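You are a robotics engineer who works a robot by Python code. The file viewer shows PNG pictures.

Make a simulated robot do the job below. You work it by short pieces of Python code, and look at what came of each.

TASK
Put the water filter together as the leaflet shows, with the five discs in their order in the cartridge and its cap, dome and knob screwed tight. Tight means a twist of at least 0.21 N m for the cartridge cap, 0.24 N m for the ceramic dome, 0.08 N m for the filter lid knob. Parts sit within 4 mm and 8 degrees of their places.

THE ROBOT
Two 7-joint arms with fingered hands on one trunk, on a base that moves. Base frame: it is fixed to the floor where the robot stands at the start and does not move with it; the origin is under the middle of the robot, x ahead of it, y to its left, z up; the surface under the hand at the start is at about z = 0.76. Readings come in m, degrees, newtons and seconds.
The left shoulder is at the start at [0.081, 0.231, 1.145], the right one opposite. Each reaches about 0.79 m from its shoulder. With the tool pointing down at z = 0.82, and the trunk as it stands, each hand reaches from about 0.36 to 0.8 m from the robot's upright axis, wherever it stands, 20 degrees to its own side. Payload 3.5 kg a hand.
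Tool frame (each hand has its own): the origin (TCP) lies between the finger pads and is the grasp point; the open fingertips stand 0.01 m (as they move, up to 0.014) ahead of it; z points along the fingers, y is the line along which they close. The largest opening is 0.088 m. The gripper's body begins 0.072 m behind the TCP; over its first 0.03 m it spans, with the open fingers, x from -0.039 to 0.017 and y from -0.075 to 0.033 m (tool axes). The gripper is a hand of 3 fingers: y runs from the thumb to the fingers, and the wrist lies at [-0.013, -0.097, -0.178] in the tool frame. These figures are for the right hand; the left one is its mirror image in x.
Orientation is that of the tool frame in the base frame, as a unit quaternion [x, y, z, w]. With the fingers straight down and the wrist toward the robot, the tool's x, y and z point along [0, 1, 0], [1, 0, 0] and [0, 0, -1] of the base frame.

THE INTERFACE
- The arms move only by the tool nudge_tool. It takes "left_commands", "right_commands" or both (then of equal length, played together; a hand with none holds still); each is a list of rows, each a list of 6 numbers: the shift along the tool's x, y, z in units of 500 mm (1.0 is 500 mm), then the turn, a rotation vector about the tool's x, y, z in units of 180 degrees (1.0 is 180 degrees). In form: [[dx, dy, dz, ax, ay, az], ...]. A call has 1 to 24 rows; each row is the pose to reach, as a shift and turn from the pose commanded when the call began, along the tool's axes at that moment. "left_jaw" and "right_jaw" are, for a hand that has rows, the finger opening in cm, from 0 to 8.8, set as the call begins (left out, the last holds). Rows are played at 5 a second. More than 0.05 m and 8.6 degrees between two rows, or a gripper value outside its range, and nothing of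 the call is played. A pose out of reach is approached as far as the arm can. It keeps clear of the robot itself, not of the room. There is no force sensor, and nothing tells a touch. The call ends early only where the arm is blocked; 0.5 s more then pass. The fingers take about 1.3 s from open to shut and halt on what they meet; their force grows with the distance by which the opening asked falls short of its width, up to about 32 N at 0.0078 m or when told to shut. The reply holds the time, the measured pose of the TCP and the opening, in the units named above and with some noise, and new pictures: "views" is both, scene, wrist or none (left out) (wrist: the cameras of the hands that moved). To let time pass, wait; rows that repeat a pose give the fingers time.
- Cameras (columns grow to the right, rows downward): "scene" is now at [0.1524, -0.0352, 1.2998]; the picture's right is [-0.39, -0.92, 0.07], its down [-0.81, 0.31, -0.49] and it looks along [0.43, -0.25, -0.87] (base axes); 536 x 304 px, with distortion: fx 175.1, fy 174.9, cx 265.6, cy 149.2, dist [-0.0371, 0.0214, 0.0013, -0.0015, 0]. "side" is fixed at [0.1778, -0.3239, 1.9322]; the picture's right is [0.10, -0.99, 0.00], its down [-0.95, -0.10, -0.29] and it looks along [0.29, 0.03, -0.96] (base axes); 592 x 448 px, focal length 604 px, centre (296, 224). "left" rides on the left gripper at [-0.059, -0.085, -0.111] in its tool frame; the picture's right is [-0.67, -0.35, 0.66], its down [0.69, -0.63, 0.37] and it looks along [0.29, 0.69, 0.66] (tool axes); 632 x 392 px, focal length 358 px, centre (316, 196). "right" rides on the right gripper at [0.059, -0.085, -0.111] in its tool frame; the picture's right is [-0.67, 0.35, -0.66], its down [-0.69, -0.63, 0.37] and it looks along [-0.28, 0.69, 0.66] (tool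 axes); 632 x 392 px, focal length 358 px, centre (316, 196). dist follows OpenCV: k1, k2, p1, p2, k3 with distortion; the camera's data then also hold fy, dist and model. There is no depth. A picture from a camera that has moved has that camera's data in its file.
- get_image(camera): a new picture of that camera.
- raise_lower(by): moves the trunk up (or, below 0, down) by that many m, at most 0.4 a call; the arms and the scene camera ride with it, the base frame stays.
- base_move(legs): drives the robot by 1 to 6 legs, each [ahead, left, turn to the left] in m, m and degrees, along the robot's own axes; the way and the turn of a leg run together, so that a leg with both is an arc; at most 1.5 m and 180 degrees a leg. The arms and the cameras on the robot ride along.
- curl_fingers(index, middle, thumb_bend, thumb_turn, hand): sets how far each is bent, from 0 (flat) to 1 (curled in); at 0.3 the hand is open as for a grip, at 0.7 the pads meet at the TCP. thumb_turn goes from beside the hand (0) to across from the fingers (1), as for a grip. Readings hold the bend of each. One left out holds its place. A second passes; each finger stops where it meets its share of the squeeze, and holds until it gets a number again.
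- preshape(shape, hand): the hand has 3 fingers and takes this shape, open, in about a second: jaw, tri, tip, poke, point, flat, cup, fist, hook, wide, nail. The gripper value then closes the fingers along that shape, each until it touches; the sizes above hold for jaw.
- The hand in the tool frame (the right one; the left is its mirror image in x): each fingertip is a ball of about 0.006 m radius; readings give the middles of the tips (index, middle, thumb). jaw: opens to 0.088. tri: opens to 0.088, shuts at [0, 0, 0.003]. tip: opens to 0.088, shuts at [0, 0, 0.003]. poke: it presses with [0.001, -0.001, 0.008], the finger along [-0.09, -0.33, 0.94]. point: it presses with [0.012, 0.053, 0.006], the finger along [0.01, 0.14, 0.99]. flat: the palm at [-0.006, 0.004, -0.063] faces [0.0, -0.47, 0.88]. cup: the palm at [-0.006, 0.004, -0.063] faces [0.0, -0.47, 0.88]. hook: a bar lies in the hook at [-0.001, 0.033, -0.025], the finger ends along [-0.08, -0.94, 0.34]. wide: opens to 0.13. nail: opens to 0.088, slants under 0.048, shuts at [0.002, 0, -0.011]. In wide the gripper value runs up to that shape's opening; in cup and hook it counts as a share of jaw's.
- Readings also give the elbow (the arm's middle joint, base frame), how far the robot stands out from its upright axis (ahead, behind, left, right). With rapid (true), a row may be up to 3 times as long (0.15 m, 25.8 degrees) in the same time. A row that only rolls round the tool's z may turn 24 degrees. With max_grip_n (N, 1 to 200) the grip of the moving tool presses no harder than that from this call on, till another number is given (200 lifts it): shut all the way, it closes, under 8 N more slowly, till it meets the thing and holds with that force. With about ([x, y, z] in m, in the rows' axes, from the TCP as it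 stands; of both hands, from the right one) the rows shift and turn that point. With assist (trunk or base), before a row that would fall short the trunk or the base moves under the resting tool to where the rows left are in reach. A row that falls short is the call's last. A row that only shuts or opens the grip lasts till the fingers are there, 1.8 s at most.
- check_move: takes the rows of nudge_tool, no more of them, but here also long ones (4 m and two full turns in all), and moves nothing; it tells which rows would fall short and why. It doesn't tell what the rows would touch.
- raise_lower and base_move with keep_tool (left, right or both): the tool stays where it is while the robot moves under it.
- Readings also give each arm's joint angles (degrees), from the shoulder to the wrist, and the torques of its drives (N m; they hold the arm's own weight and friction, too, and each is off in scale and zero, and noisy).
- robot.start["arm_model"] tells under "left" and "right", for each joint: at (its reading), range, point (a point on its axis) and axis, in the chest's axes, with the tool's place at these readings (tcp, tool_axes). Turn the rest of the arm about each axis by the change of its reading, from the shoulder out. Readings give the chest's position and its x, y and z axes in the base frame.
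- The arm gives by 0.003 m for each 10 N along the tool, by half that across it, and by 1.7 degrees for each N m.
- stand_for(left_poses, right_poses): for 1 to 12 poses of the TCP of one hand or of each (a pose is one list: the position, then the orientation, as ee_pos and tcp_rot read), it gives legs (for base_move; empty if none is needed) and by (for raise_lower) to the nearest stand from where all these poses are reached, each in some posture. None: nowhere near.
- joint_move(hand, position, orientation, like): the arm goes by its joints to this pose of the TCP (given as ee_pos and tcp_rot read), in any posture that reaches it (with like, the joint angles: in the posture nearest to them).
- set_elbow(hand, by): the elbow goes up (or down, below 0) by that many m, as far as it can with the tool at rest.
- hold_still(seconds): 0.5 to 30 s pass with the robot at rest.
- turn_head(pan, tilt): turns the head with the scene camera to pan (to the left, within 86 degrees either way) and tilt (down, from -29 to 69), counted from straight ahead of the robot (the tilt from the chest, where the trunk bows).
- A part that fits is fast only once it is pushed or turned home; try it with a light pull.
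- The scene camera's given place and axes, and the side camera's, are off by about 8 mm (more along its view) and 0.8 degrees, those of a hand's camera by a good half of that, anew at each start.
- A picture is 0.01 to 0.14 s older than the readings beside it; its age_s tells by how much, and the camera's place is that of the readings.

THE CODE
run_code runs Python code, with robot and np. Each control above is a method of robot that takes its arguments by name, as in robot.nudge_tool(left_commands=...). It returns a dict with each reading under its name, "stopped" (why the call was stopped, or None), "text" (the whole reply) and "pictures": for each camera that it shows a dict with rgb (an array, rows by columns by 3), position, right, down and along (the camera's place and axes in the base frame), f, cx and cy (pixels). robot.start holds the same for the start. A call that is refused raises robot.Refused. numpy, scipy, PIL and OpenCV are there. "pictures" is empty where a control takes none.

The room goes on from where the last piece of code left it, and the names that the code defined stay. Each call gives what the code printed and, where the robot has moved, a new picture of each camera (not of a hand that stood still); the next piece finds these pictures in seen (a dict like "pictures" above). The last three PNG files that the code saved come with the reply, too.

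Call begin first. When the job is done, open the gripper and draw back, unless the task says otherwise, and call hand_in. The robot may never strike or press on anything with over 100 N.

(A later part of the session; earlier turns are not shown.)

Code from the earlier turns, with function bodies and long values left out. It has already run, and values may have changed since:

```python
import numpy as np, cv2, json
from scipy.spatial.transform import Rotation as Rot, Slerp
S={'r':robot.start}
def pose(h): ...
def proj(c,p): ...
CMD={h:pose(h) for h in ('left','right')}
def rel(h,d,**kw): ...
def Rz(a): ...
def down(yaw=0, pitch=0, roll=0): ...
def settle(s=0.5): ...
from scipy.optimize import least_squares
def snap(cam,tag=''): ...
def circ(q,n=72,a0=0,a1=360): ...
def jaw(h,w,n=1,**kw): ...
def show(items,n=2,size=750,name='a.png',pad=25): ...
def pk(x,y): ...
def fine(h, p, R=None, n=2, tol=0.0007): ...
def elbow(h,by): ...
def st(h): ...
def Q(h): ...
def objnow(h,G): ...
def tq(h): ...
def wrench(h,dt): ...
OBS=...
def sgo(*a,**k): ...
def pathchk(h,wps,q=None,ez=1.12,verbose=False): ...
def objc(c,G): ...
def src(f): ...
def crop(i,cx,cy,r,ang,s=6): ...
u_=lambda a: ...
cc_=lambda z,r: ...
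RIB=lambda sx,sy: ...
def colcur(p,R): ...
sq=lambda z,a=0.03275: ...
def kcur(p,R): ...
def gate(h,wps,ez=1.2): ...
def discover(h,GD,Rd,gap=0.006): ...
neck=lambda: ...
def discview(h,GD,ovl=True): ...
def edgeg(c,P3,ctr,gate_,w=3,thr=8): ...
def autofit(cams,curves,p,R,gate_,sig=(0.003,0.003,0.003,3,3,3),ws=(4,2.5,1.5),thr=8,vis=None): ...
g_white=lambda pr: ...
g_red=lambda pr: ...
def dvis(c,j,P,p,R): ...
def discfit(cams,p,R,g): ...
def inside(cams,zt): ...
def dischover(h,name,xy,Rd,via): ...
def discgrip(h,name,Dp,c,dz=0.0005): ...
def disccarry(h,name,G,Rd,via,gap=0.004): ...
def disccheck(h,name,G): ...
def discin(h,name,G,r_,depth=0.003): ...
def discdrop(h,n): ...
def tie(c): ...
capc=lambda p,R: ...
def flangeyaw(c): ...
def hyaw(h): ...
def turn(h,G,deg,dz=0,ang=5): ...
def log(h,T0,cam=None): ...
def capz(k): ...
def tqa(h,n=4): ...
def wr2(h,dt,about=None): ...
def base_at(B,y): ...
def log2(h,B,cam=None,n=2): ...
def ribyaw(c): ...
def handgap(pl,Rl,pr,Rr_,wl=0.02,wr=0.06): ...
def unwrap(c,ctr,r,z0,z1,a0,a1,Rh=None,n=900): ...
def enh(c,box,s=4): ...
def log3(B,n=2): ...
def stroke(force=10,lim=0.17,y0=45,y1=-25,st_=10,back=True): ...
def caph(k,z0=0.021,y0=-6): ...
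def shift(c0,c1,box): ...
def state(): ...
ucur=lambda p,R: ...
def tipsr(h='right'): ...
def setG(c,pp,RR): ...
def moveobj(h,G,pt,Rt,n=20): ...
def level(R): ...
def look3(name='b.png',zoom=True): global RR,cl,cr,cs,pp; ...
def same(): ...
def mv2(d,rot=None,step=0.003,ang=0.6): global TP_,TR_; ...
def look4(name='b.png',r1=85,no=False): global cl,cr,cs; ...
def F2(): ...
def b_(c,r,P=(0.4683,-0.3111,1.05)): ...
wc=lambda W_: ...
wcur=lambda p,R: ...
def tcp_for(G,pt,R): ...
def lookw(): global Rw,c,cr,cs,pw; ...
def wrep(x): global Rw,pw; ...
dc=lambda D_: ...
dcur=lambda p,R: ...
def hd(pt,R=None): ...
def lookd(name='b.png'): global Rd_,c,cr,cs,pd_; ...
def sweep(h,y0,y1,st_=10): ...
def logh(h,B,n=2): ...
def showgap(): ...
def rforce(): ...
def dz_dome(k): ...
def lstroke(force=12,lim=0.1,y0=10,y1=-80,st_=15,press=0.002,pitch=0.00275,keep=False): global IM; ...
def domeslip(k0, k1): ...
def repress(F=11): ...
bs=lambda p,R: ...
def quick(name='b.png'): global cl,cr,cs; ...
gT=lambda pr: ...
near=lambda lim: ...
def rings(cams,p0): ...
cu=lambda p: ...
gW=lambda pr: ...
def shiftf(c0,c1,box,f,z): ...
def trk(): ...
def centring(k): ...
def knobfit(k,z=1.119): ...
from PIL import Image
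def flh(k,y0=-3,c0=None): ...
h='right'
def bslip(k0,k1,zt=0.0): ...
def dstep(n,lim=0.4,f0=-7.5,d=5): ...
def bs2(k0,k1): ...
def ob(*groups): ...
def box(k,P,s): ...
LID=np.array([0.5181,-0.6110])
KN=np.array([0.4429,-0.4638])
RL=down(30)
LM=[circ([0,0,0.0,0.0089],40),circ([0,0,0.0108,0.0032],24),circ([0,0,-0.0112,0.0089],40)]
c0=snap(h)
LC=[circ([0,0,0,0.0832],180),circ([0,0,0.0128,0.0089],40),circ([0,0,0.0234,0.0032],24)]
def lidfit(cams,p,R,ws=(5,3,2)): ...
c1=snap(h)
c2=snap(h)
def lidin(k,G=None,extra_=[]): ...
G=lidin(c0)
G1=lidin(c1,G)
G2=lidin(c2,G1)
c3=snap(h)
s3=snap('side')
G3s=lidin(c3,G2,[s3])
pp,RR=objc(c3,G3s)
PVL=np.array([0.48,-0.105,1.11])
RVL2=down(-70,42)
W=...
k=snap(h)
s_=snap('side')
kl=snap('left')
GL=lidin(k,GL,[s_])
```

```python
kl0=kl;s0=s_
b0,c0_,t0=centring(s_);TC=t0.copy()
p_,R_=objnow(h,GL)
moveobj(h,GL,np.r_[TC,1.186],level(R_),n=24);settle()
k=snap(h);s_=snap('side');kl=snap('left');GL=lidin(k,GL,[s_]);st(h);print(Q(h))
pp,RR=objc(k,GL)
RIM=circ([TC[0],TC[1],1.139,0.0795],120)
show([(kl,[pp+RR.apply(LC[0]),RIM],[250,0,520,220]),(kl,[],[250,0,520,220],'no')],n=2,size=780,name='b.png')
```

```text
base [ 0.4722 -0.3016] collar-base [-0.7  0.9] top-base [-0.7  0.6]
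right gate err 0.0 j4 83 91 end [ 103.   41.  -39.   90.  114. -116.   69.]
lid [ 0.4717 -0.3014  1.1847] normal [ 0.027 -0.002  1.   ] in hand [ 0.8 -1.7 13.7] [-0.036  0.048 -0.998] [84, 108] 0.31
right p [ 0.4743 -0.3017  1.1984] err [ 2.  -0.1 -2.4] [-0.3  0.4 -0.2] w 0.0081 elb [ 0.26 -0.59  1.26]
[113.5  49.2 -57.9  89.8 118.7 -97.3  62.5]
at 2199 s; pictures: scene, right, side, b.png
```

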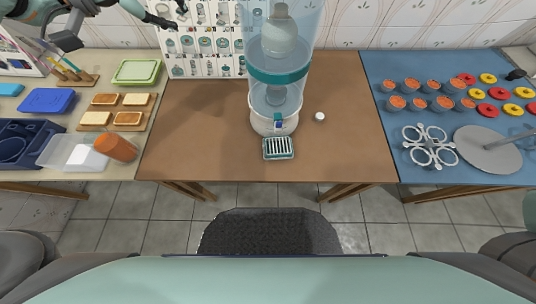

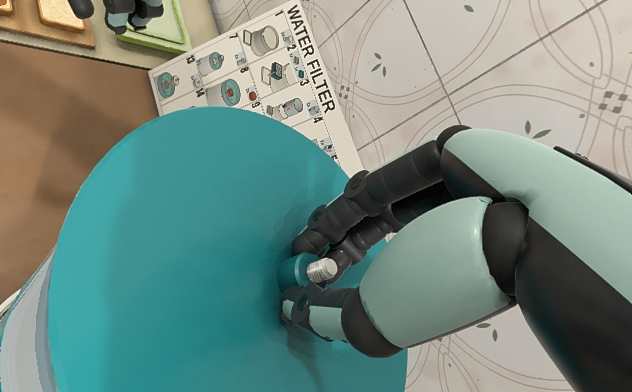

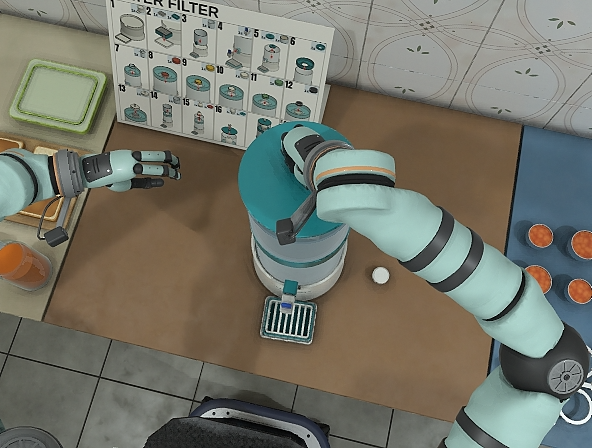

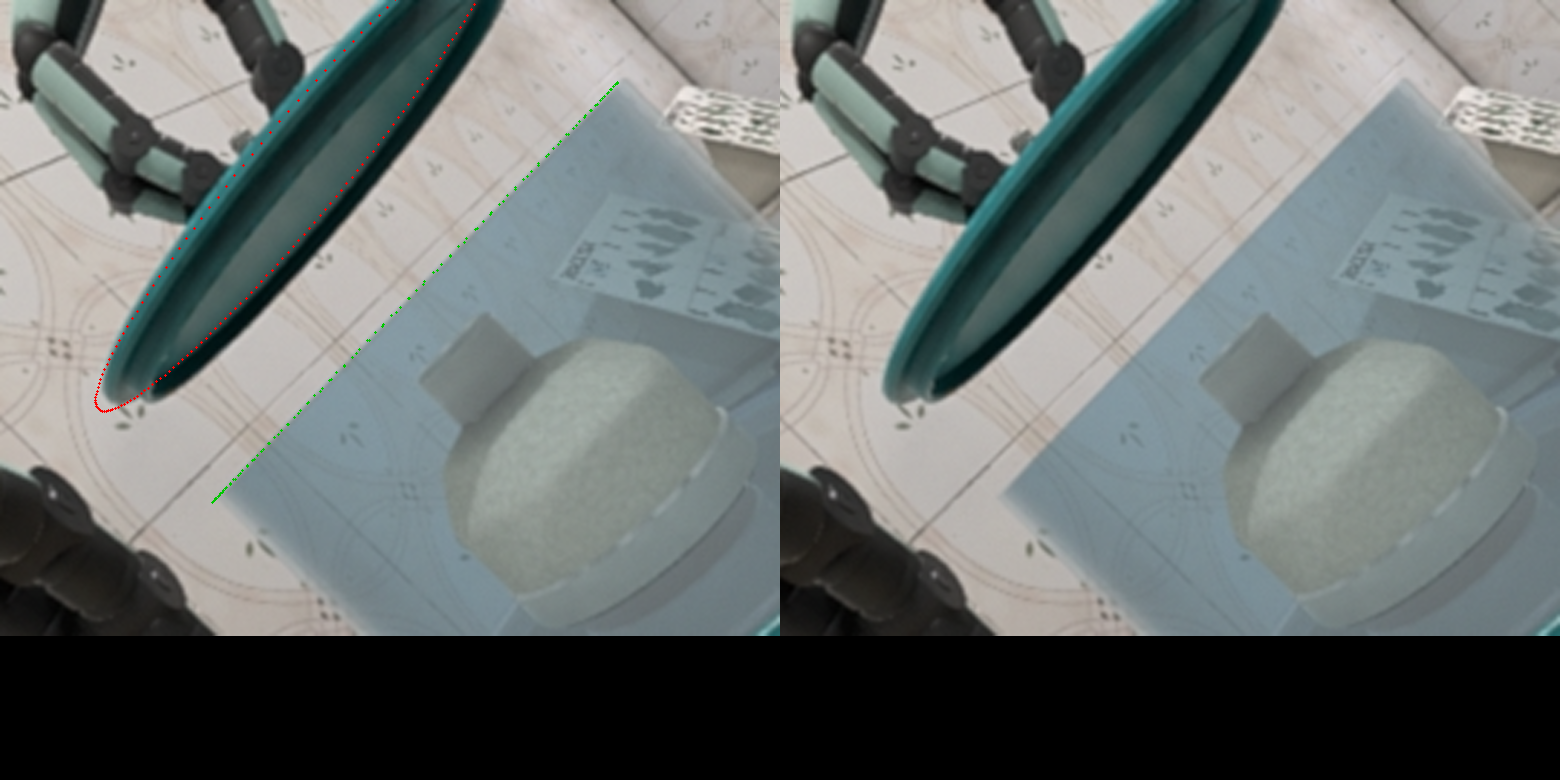

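```python
def goobj(h,G,pt,n=10,lev=True):
    # move so that the measured object pose goes to pt, level
    k=snap(h);pm,Rm=objc(k,G);pc,Rc=objnow(h,G);dR=level(Rm)*Rm.inv() if lev else Rot.identity()
    moveobj(h,G,pc+(np.array(pt)-pm),dR*Rc,n=n);settle()
goobj(h,GL,np.r_[TC,1.156],n=14)
k=snap(h);s_=snap('side');kl=snap('left');GL=lidin(k,GL,[s_]);pp,RR=objc(k,GL)
SK=circ([0,0,-0.0088,0.0755],120)
show([(kl,[pp+RR.apply(LC[0]),RIM,pp+RR.apply(SK)],[290,0,500,210]),(kl,[],[290,0,500,210],'no')],n=2,size=780,name='b.png')
```

```text
right gate err 0.0 j4 95 95 end [ 103.   46.  -48.   95.  111. -103.   66.]
lid [ 0.4691 -0.3021  1.1583] normal [ 0.017 -0.006  1.   ] in hand [ 0.4 -2.5 12.9] [-0.049  0.055 -0.997] [83, 130] 0.32
at 2203 s; pictures: scene, right, side, b.png
```

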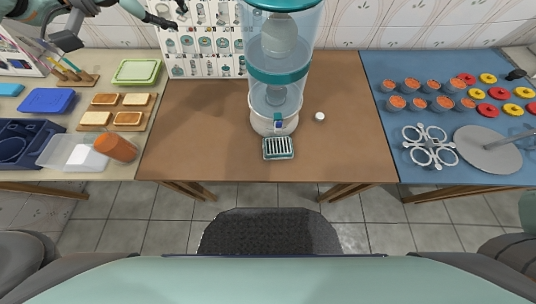

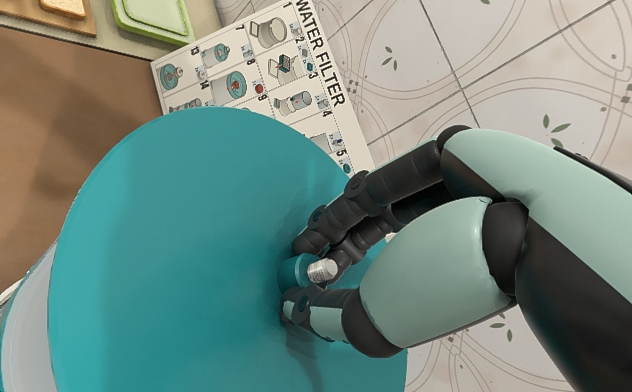

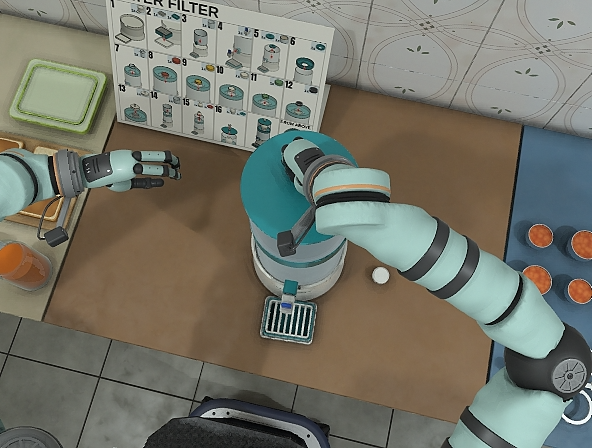

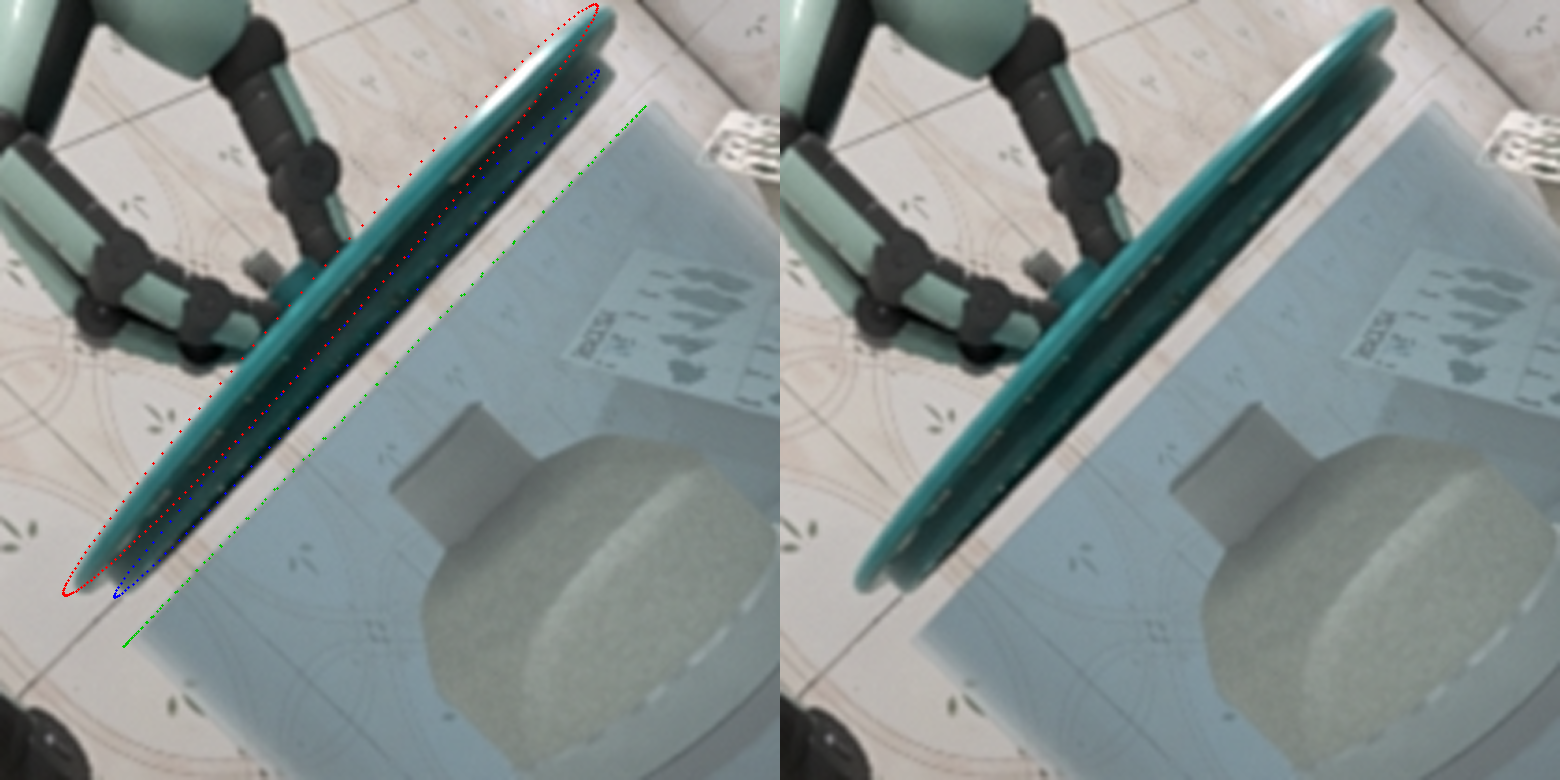

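```python
rel(h,[0.0016,0.001,-0.003],step=0.002,quiet=True);settle()
def lidside(s_,z):
    q=autofit([s_],[LC[0]],np.r_[TC,z],Rz(0),gT,sig=(.004,.004,.00001,.001,.001,.0001),ws=(6,4,2.5),thr=8);return q[0].round(4),q[3],q[4]
s_=snap('side');print(lidside(s_,1.153),TC)
T=tq(h);IM=[snap('left')]
for i in range(16):
    rel(h,[0,0,-0.001],quiet=True);w=wrench(h,tq(h)-T)[:3];print(round(CMD[h][0][2],4),pose(h)[0].round(4),w.round(1),S['r']['right_grip_width'])
    if i%3==2: IM.append(snap('left'))
    if w[2]>2.5: break
IM.append(snap('left'));k=snap(h);s_=snap('side');G_=lidin(k,GL,[s_])
show([(m,[],[290,0,500,210],'no') for m in IM[-4:]],n=2,size=700,name='b.png')
```

```text
(array([ 0.4714, -0.3009,  1.153 ]), [132], 0.24) [ 0.4715 -0.301 ]
1.1681 [ 0.4735 -0.3005  1.1646] [-0.8 -0.9  0.5] 0.0081
1.1671 [ 0.473  -0.3009  1.1642] [0.4 0.4 0.5] 0.0081
1.1661 [ 0.4731 -0.3022  1.1634] [-0.   0.3  0.2] 0.0081
1.1651 [ 0.474  -0.2998  1.1638] [0.1 0.3 0.4] 0.0081
1.1641 [ 0.4717 -0.3014  1.1632] [-0.   0.5  0.4] 0.0081
1.1631 [ 0.4728 -0.3014  1.1623] [-1.2 -1.2  0.4] 0.0081
1.1621 [ 0.4734 -0.3004  1.1607] [ 0.3  0.3 -0. ] 0.0081
1.1611 [ 0.4721 -0.3008  1.1607] [-0.7 -0.5  1.1] 0.0042
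1.1601 [ 0.4727 -0.3005  1.1583] [1.4 2.  2. ] 0.004
1.1591 [ 0.4729 -0.3007  1.1579] [0.6 1.8 1.8] 0.0039
1.1581 [ 0.474  -0.3006  1.1561] [-0.3  0.9  0.6] 0.0031
1.1571 [ 0.4732 -0.3015  1.1557] [0.4 2.1 2.8] 0.0032
lid [ 0.4719 -0.3031  1.1418] normal [-0.001  0.002  1.   ] in hand [-0.7 -2.3 14.6] [-0.04   0.049 -0.998] [84, 120] 0.29
at 2210 s; pictures: scene, right, side, b.png
```

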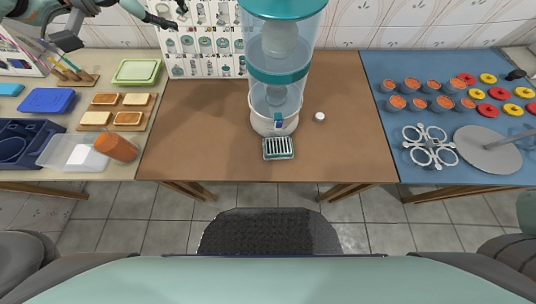

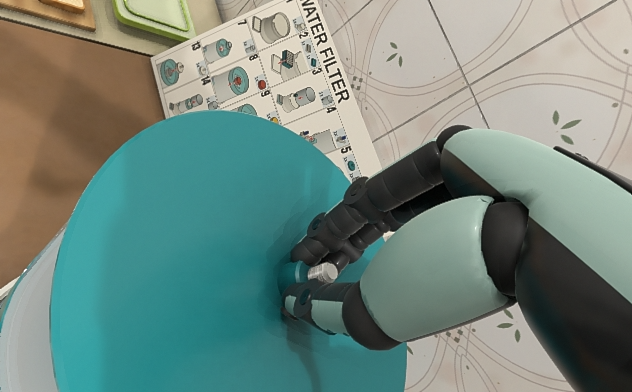

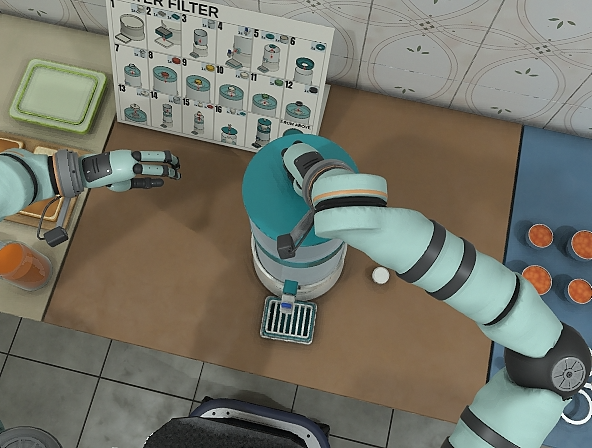

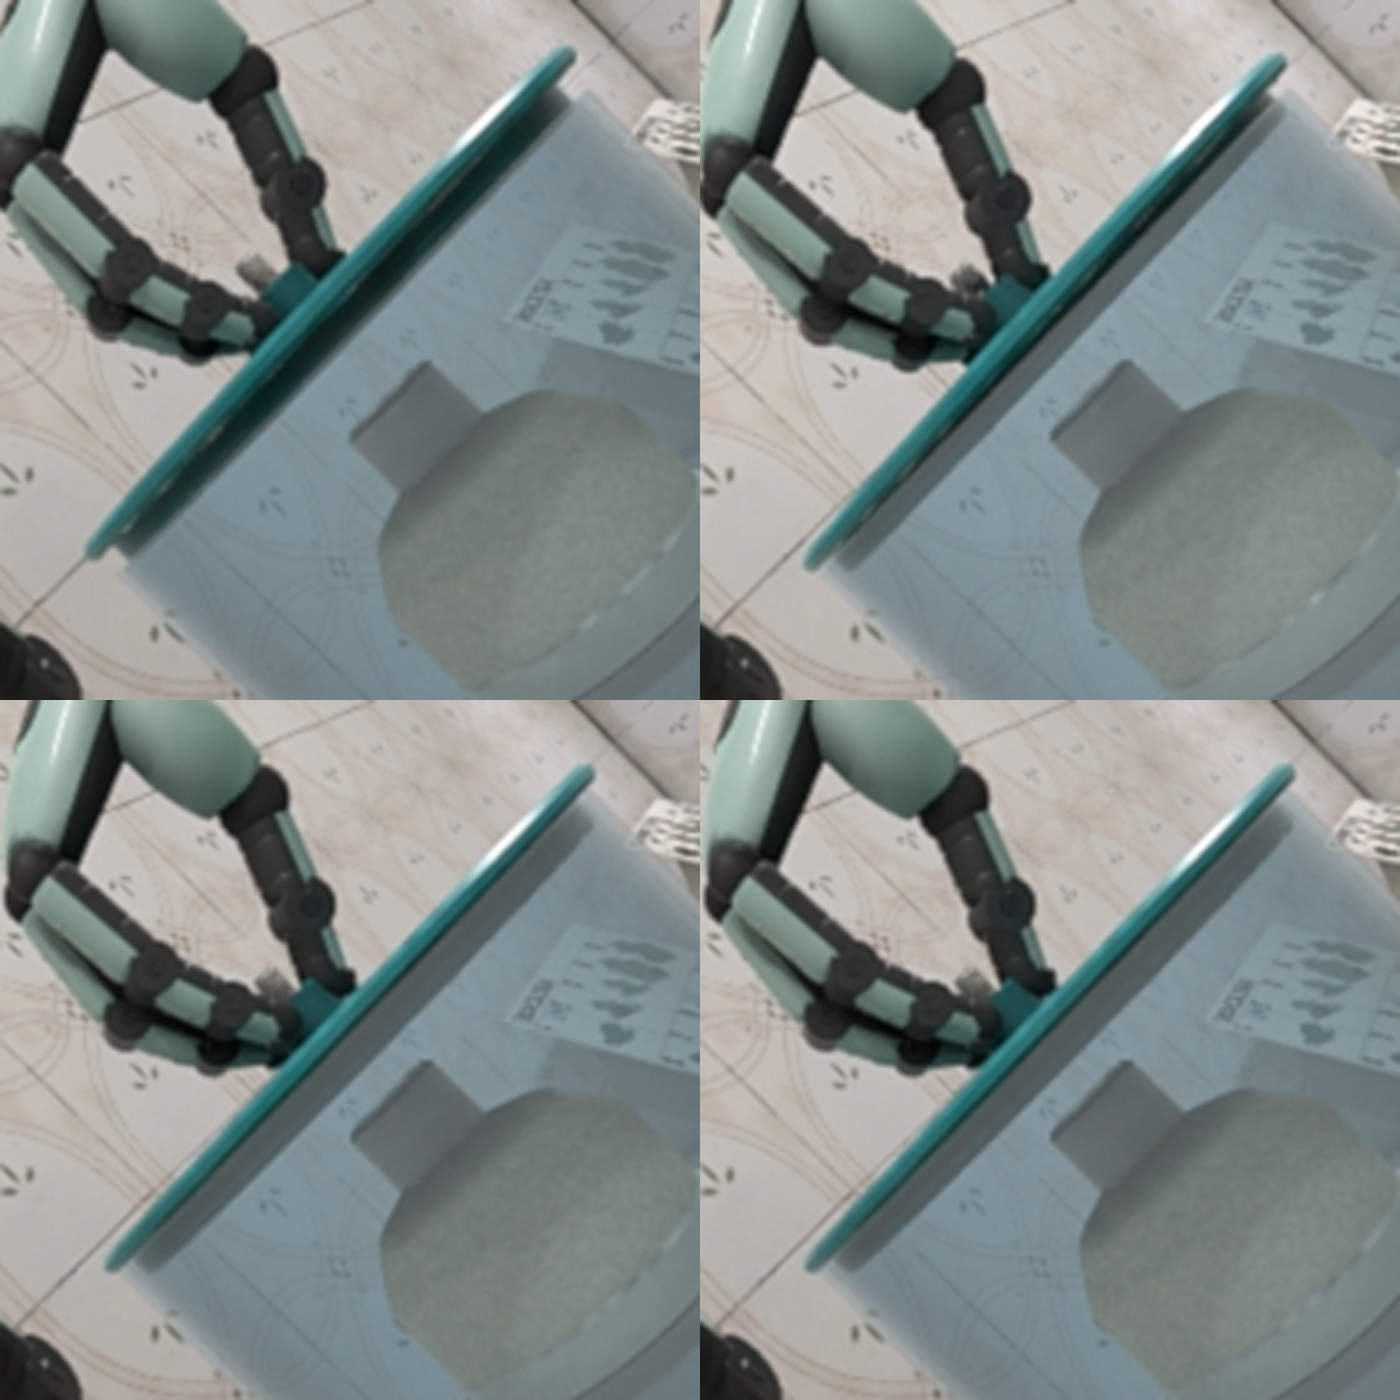

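```python
rel(h,[0,0,0.001],quiet=True)
jaw(h,3.0,n=3);settle();print(wrench(h,tq(h)-T)[:3].round(1))
k1=snap('left')
for i in range(10):
    rel(h,[0,0,-0.001],quiet=True);w=wrench(h,tq(h)-T)[:3];print(round(CMD[h][0][2],4),pose(h)[0].round(4),w.round(1))
    if w[2]>9: break
k2=snap('left');zp=snap(h)['tool'][0];print(zp)
rel(h,[0,0,0.008],step=0.002,quiet=True);rel(h,[0,0,0.025],step=0.008);settle()
k3=snap('left');kr=snap(h);s_=snap('side');print(lidside(s_,1.141))
show([(m,[],[290,0,500,210],'no') for m in (k1,k2,k3)]+[(kr,[],[200,150,410,360],'no')],n=2,size=700,name='b.png')
```

```text
[-0.4 -0.4  1.1]
1.1571 [ 0.473  -0.3002  1.1552] [-1.3 -1.   1.5]
1.1561 [ 0.473  -0.3001  1.1551] [-2.2 -1.1  5.1]
1.1551 [ 0.4723 -0.3027  1.1564] [-0.2  0.1  8. ]
1.1541 [ 0.4717 -0.3012  1.1548] [-0.7 -1.1  7.5]
1.1531 [ 0.4716 -0.3015  1.1555] [-1.4 -2.3  9.1]
[ 0.4714 -0.3019  1.156 ]
right p [ 0.4727 -0.301   1.1845] err [-0.7 -0.7 -1.6] [-0.5  0.3  0.3] w 0.0289 elb [ 0.26 -0.59  1.25]
(array([ 0.4716, -0.3024,  1.141 ]), [117], 0.19)
at 2217 s; pictures: scene, right, side, b.png
```

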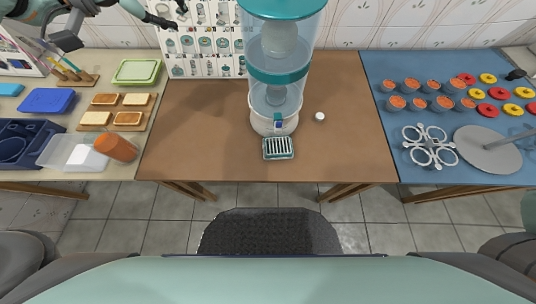

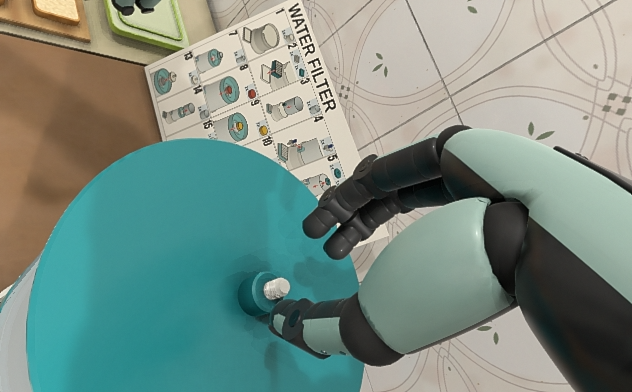

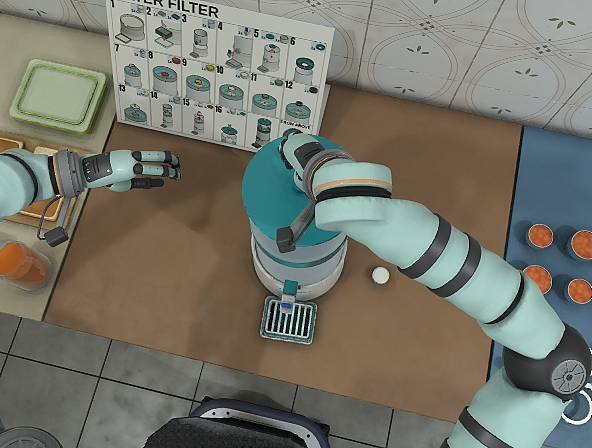

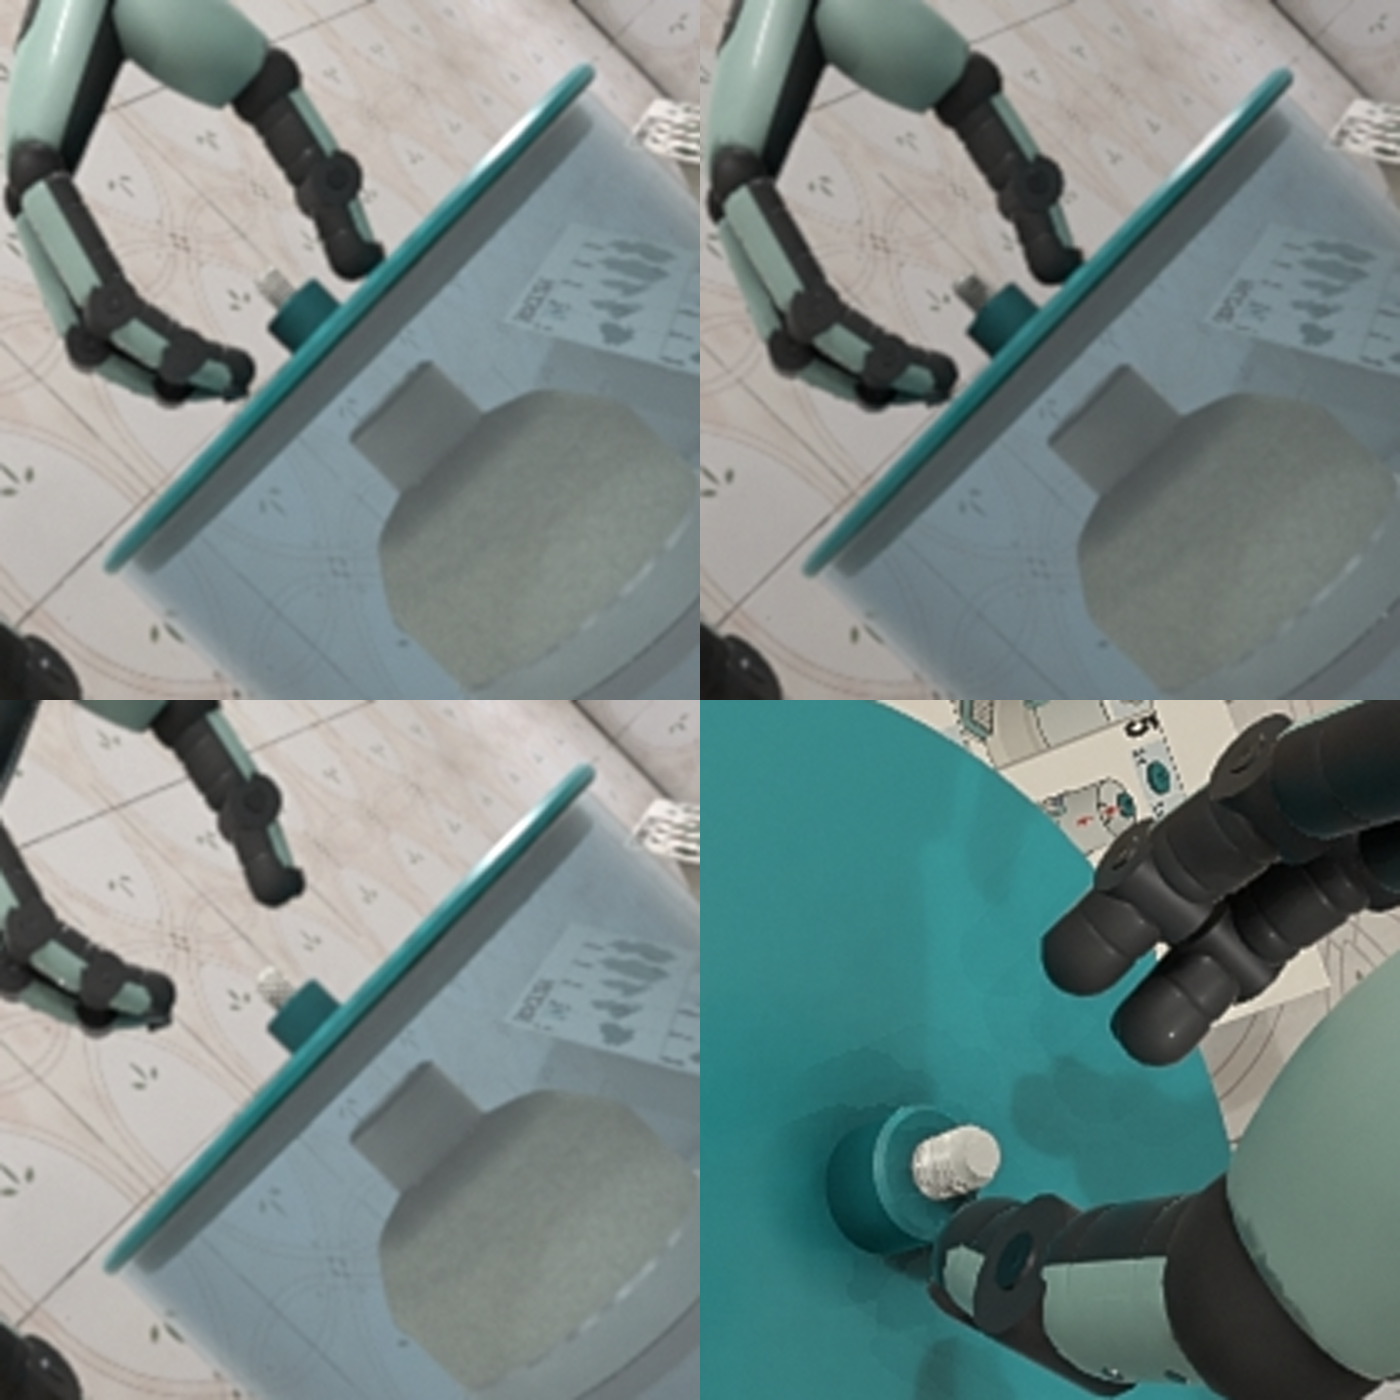

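```python
VS=[kr]
jaw(h,4.6)
gate(h,[(np.r_[TC,1.195],down(75)),(np.r_[TC,1.195],down(-15))],ez=1.25)
sgo(h,np.r_[TC,1.192],down(75),cmin=0);settle();VS.append(snap(h));print(Q(h))
sgo(h,np.r_[TC,1.192],down(-10),cmin=0);settle();VS.append(snap(h));print(Q(h))
kl=snap('left')
SP=np.array([0.4712,-0.3024,1.1555])
its=[(k,[SP+L for L in LM],box(k,SP,40)) for k in VS]+[(k,[],box(k,SP,40),'no') for k in VS]
show(its,n=3,size=500,name='b.png')
```

```text
right gate err 0.0 j4 71 90 end [ 116.   39.  -57.   87.  122. -135.  126.]
right p [ 0.4707 -0.3023  1.1897] err [-0.8 -1.3 -2.3] [-0.5  0.4  0.1] w 0.0437 elb [ 0.28 -0.57  1.22]
[ 106.    41.5  -46.2   71.9  141.8 -107.5   13.5]
right p [ 0.4709 -0.3029  1.189 ] err [-0.6 -1.9 -3. ] [-0.3  0.2  0. ] w 0.0437 elb [ 0.24 -0.55  1.32]
[ 129.3   45.9  -79.    89.6  121.7 -107.2  109. ]
at 2226 s; pictures: scene, right, side, b.png
```

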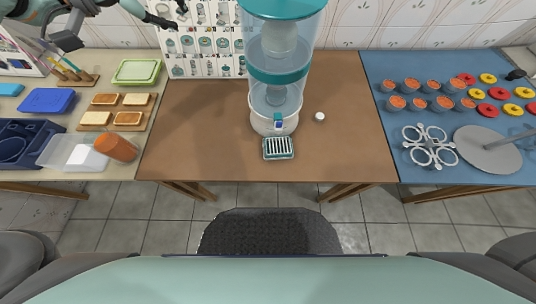

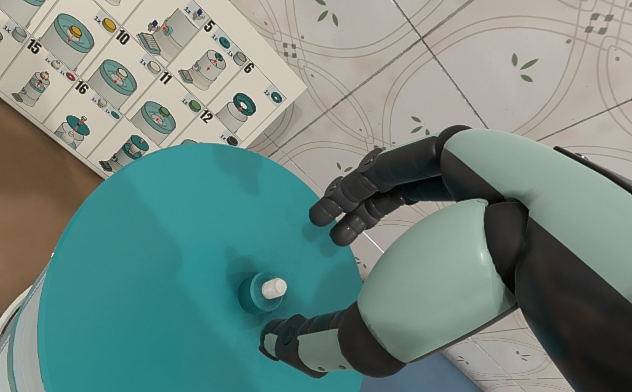

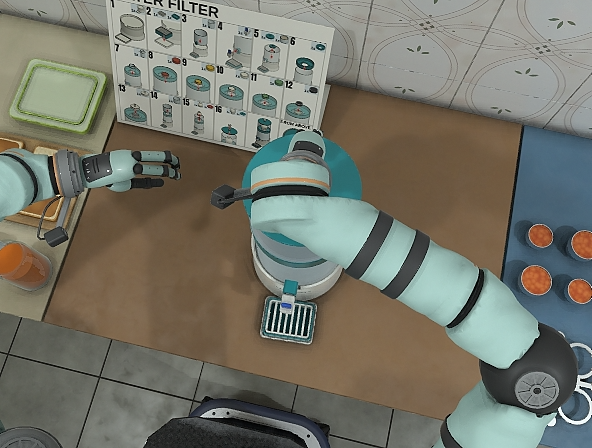

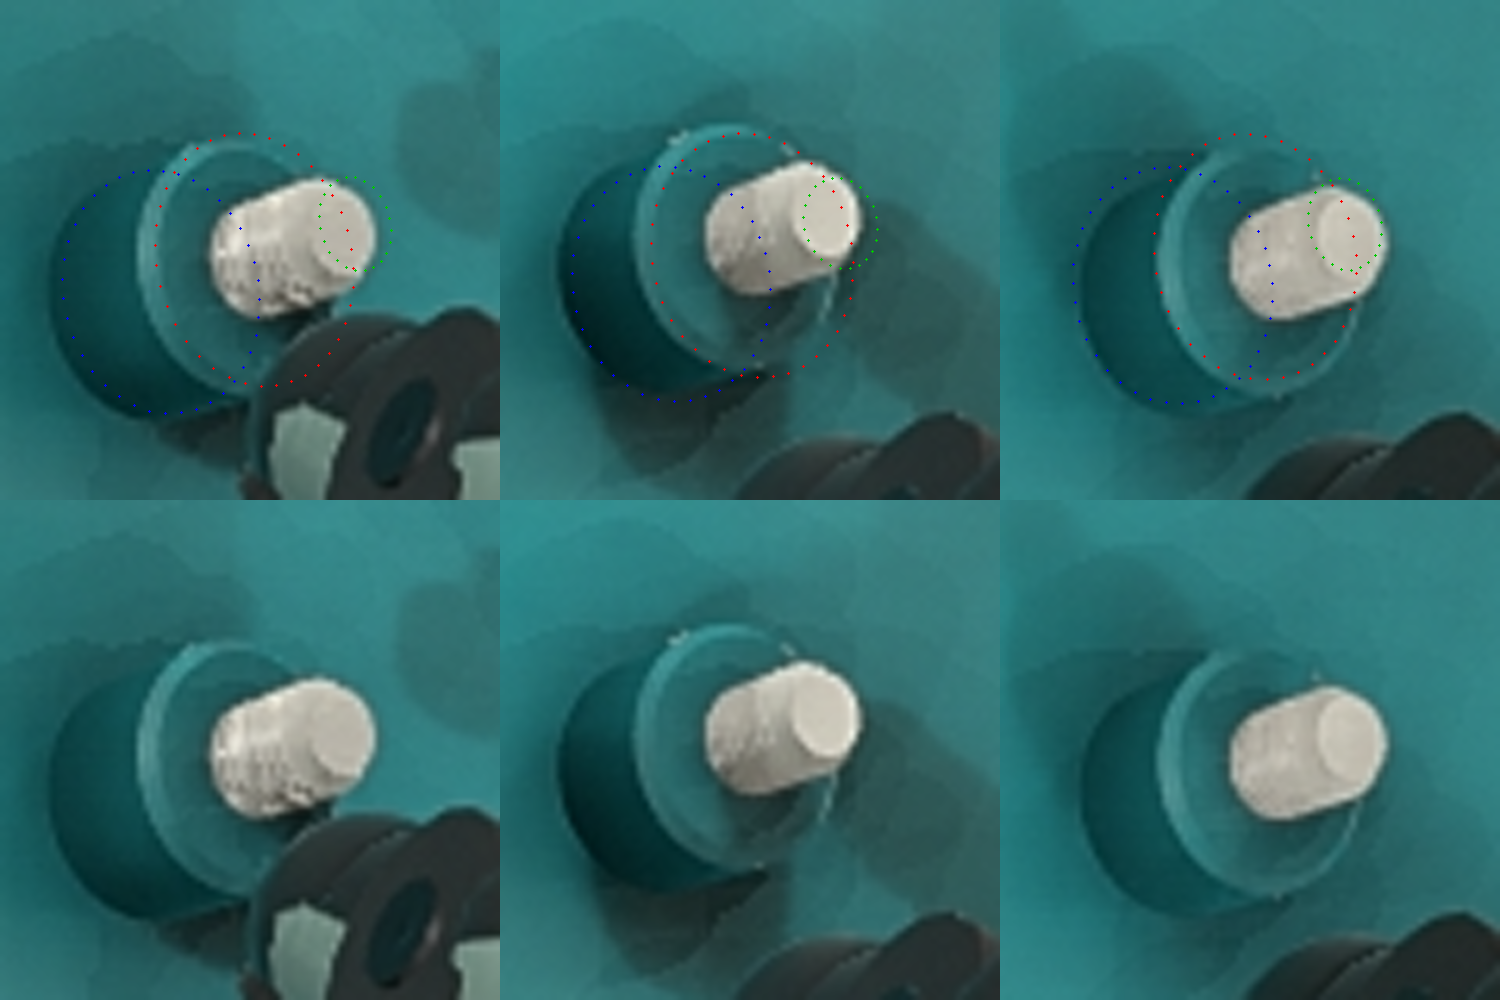

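```python
def tri3(obs,x0):
    s=least_squares(lambda x:np.concatenate([np.ravel(proj(c,x))-[u,v] for c,u,v in obs]),x0,x_scale=0.01,diff_step=1e-5);return s.x,s.fun.round(1)
ST,res=tri3([pk(343,235),pk(826,217),pk(1351,241)],np.array([0.471,-0.302,1.166]));print(ST,res)
OBS['filter'][3]=1.17
RK=down(35)
W=[(np.r_[TC,1.22],RK),(np.array([0.45,-0.52,1.22]),RK),(np.array([0.443,-0.50,0.90]),RK),(np.r_[KN,0.85],RK),(np.r_[KN,0.782],RK)]
q=pathchk(h,W,ez=1.1,verbose=False)
sgo(h,*W[0],cmin=0);sgo(h,*W[1],cmin=0);elbow(h,-0.1);sgo(h,*W[2],ez=1.0);print(Q(h))
```

```text
[ 0.4697 -0.3028  1.1668] [ 0.6 -0.   0.1  0.1 -0.7  0.4]
right max err 0.0 j4 83 110 min clear (0.034, 'table', 16) end [ 72.  66. -86. 103.  69. -33.  35.]
right p [ 0.4731 -0.3004  1.218 ] err [ 1.6  0.6 -2. ] [-0.3  0.2  0.1] w 0.0437 elb [ 0.26 -0.58  1.27]
right p [ 0.4491 -0.5205  1.2187] err [-0.9 -0.5 -1.3] [-0.3  0.2 -0. ] w 0.0437 elb [ 0.17 -0.7   1.23]
[] None [0.2452, -0.6448, 1.148] [86.2, 49.9, -4.1, 85.4, 143.6, -158.0, 69.2]
right p [ 0.4412 -0.5028  0.8984] err [-1.8 -2.8 -1.6] [-0.3  0.2 -0. ] w 0.044 elb [ 0.13 -0.73  1.05]
[ 49.7  67.6 -36.2 110.1  93.7 -71.3  25.1]
at 2241 s; pictures: scene, right, side
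```

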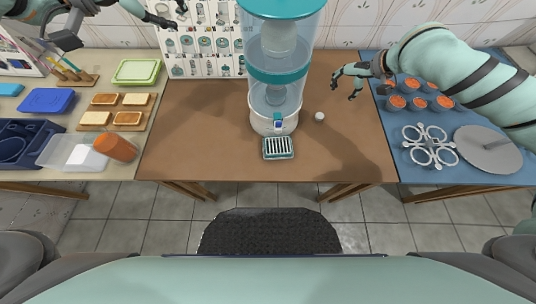

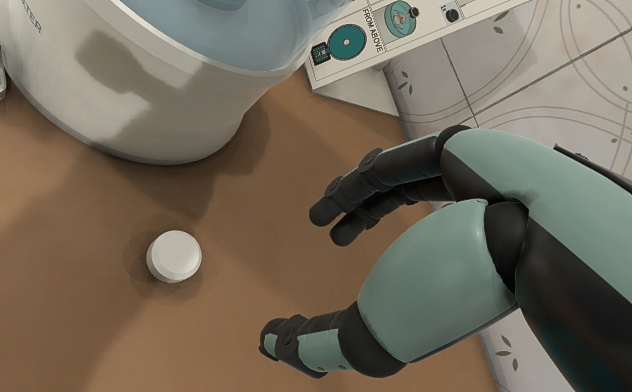

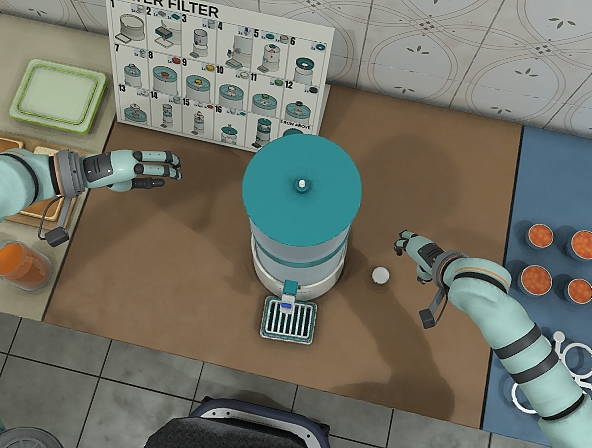

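```python
sgo(h,np.r_[KN,0.84],RK,ez=0.98);sgo(h,np.r_[KN,0.805],RK,ez=0.98)
c=fine(h,np.r_[KN,0.803])
KM=[circ([0,0,0.0228,0.0161],60),circ([0,0,0.0146,0.0163],60),circ([0,0,0.0252,0.013],48),circ([0,0,0,0.0107],40)]
def kfit(cams,p,R,sig=(.003,.003,.0005,.01,.01,.001),ws=(4,2.5,1.5)):
    return autofit(cams,[KM[0]],p,R,gW,sig=sig,ws=ws,thr=6)
q=kfit([c],np.r_[KN,0.7607],Rz(0));print(q[0],q[3],q[4])
show([(c,[q[0]+q[1].apply(L) for L in KM],box(c,np.r_[KN,0.78],70))],n=1,size=900,name='b.png')
```

```text
right p [ 0.4413 -0.4672  0.8396] err [-1.6 -3.4 -0.4] [-0.3  0.3  0.1] w 0.044 elb [ 0.14 -0.71  1.01]
right p [ 0.4402 -0.4662  0.8046] err [-2.7 -2.4 -0.4] [-0.3  0.3 -0. ] w 0.044 elb [ 0.13 -0.7   0.99]
fine right [ 0.4429 -0.4637  0.8038] [-0.   0.1  0.8]
[ 0.4437 -0.4639  0.7593] [52] 0.15
at 2245 s; pictures: scene, right, side, b.png
```

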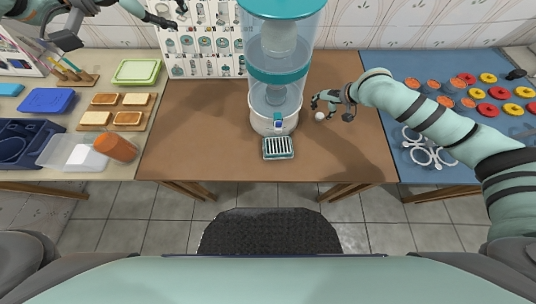

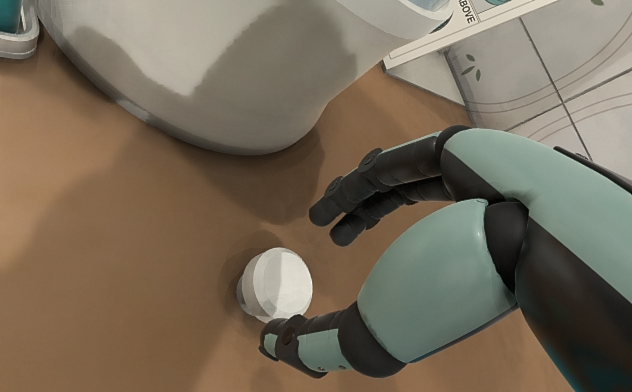

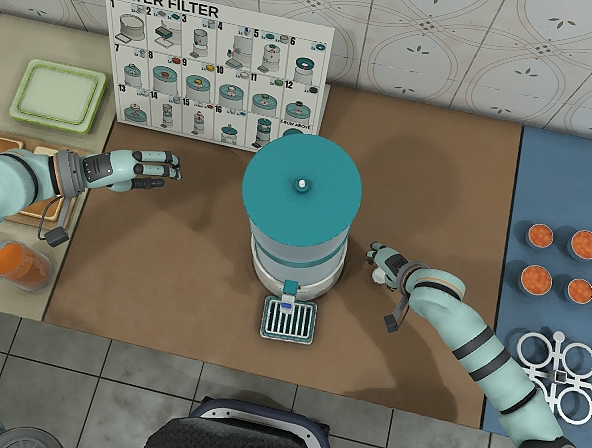

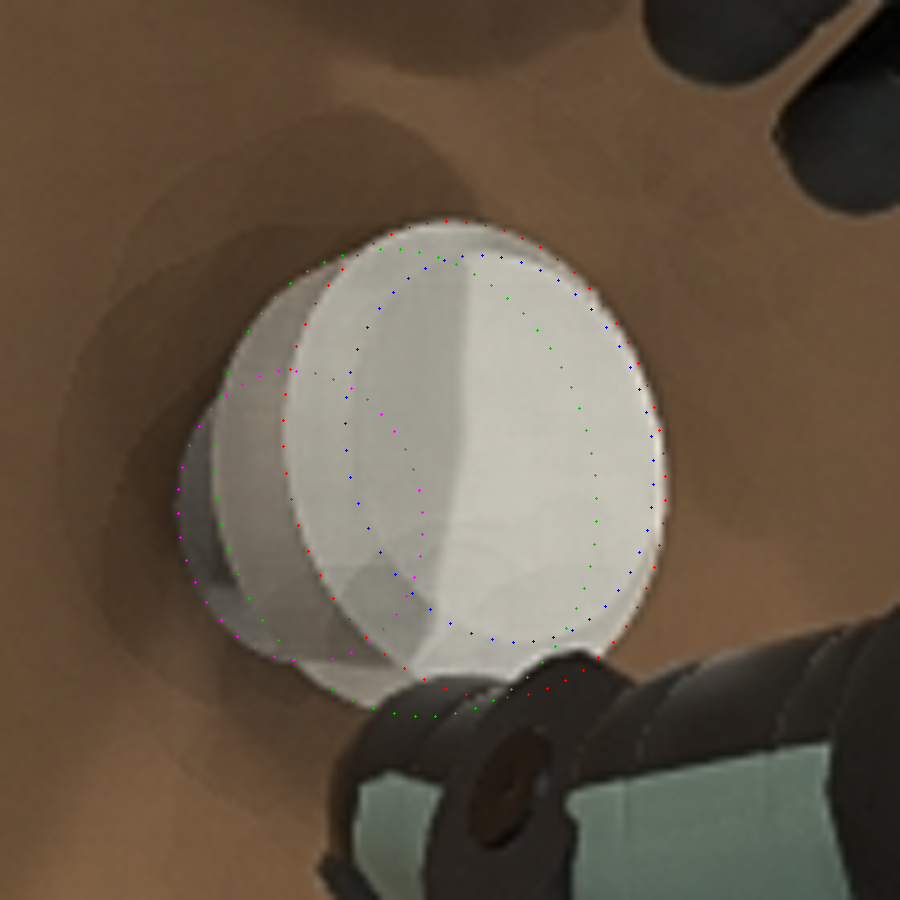

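```python
KQ=q[0].copy()
rel(h,[0,0,-0.018],step=0.005,quiet=True)
c=fine(h,np.r_[KN+[0.0003,0],0.7812])
jaw(h,3.8);jaw(h,0,max_grip_n=10);settle();c0=snap(h);print(S['r']['right_grip_width'],S['r']['right_fingertips'])
rel(h,[0,0,0.01],step=0.003);settle();c1=snap(h);print(S['r']['right_grip_width'],S['r']['right_fingertips'])
settle(8);c2=snap(h);print(S['r']['right_grip_width'],S['r']['right_fingertips'])
GK=setG(c0,KQ,Rz(0))
show([(k,[objc(k,GK)[0]+objc(k,GK)[1].apply(L) for L in KM],[240,180,390,330]) for k in (c0,c1,c2)],n=3,size=520,name='b.png')
```

```text
fine right [ 0.4434 -0.4636  0.7811] [ 0.2  0.2 -0.1]
0.0269 [[0.007, 0.0185, 0.0035], [-0.0072, 0.0174, 0.0029], [0.0, -0.02, 0.0021]]
right p [ 0.444  -0.4641  0.7903] err [-2.9 -2.7 -2.7] [-0.3  0.2 -0. ] w 0.0269 elb [ 0.13 -0.69  0.98]
0.0269 [[0.007, 0.0185, 0.0035], [-0.0072, 0.0174, 0.0029], [0.0, -0.02, 0.0021]]
0.0269 [[0.007, 0.0185, 0.0035], [-0.0072, 0.0174, 0.0029], [0.0, -0.02, 0.0021]]
at 2261 s; pictures: scene, right, side, b.png
```

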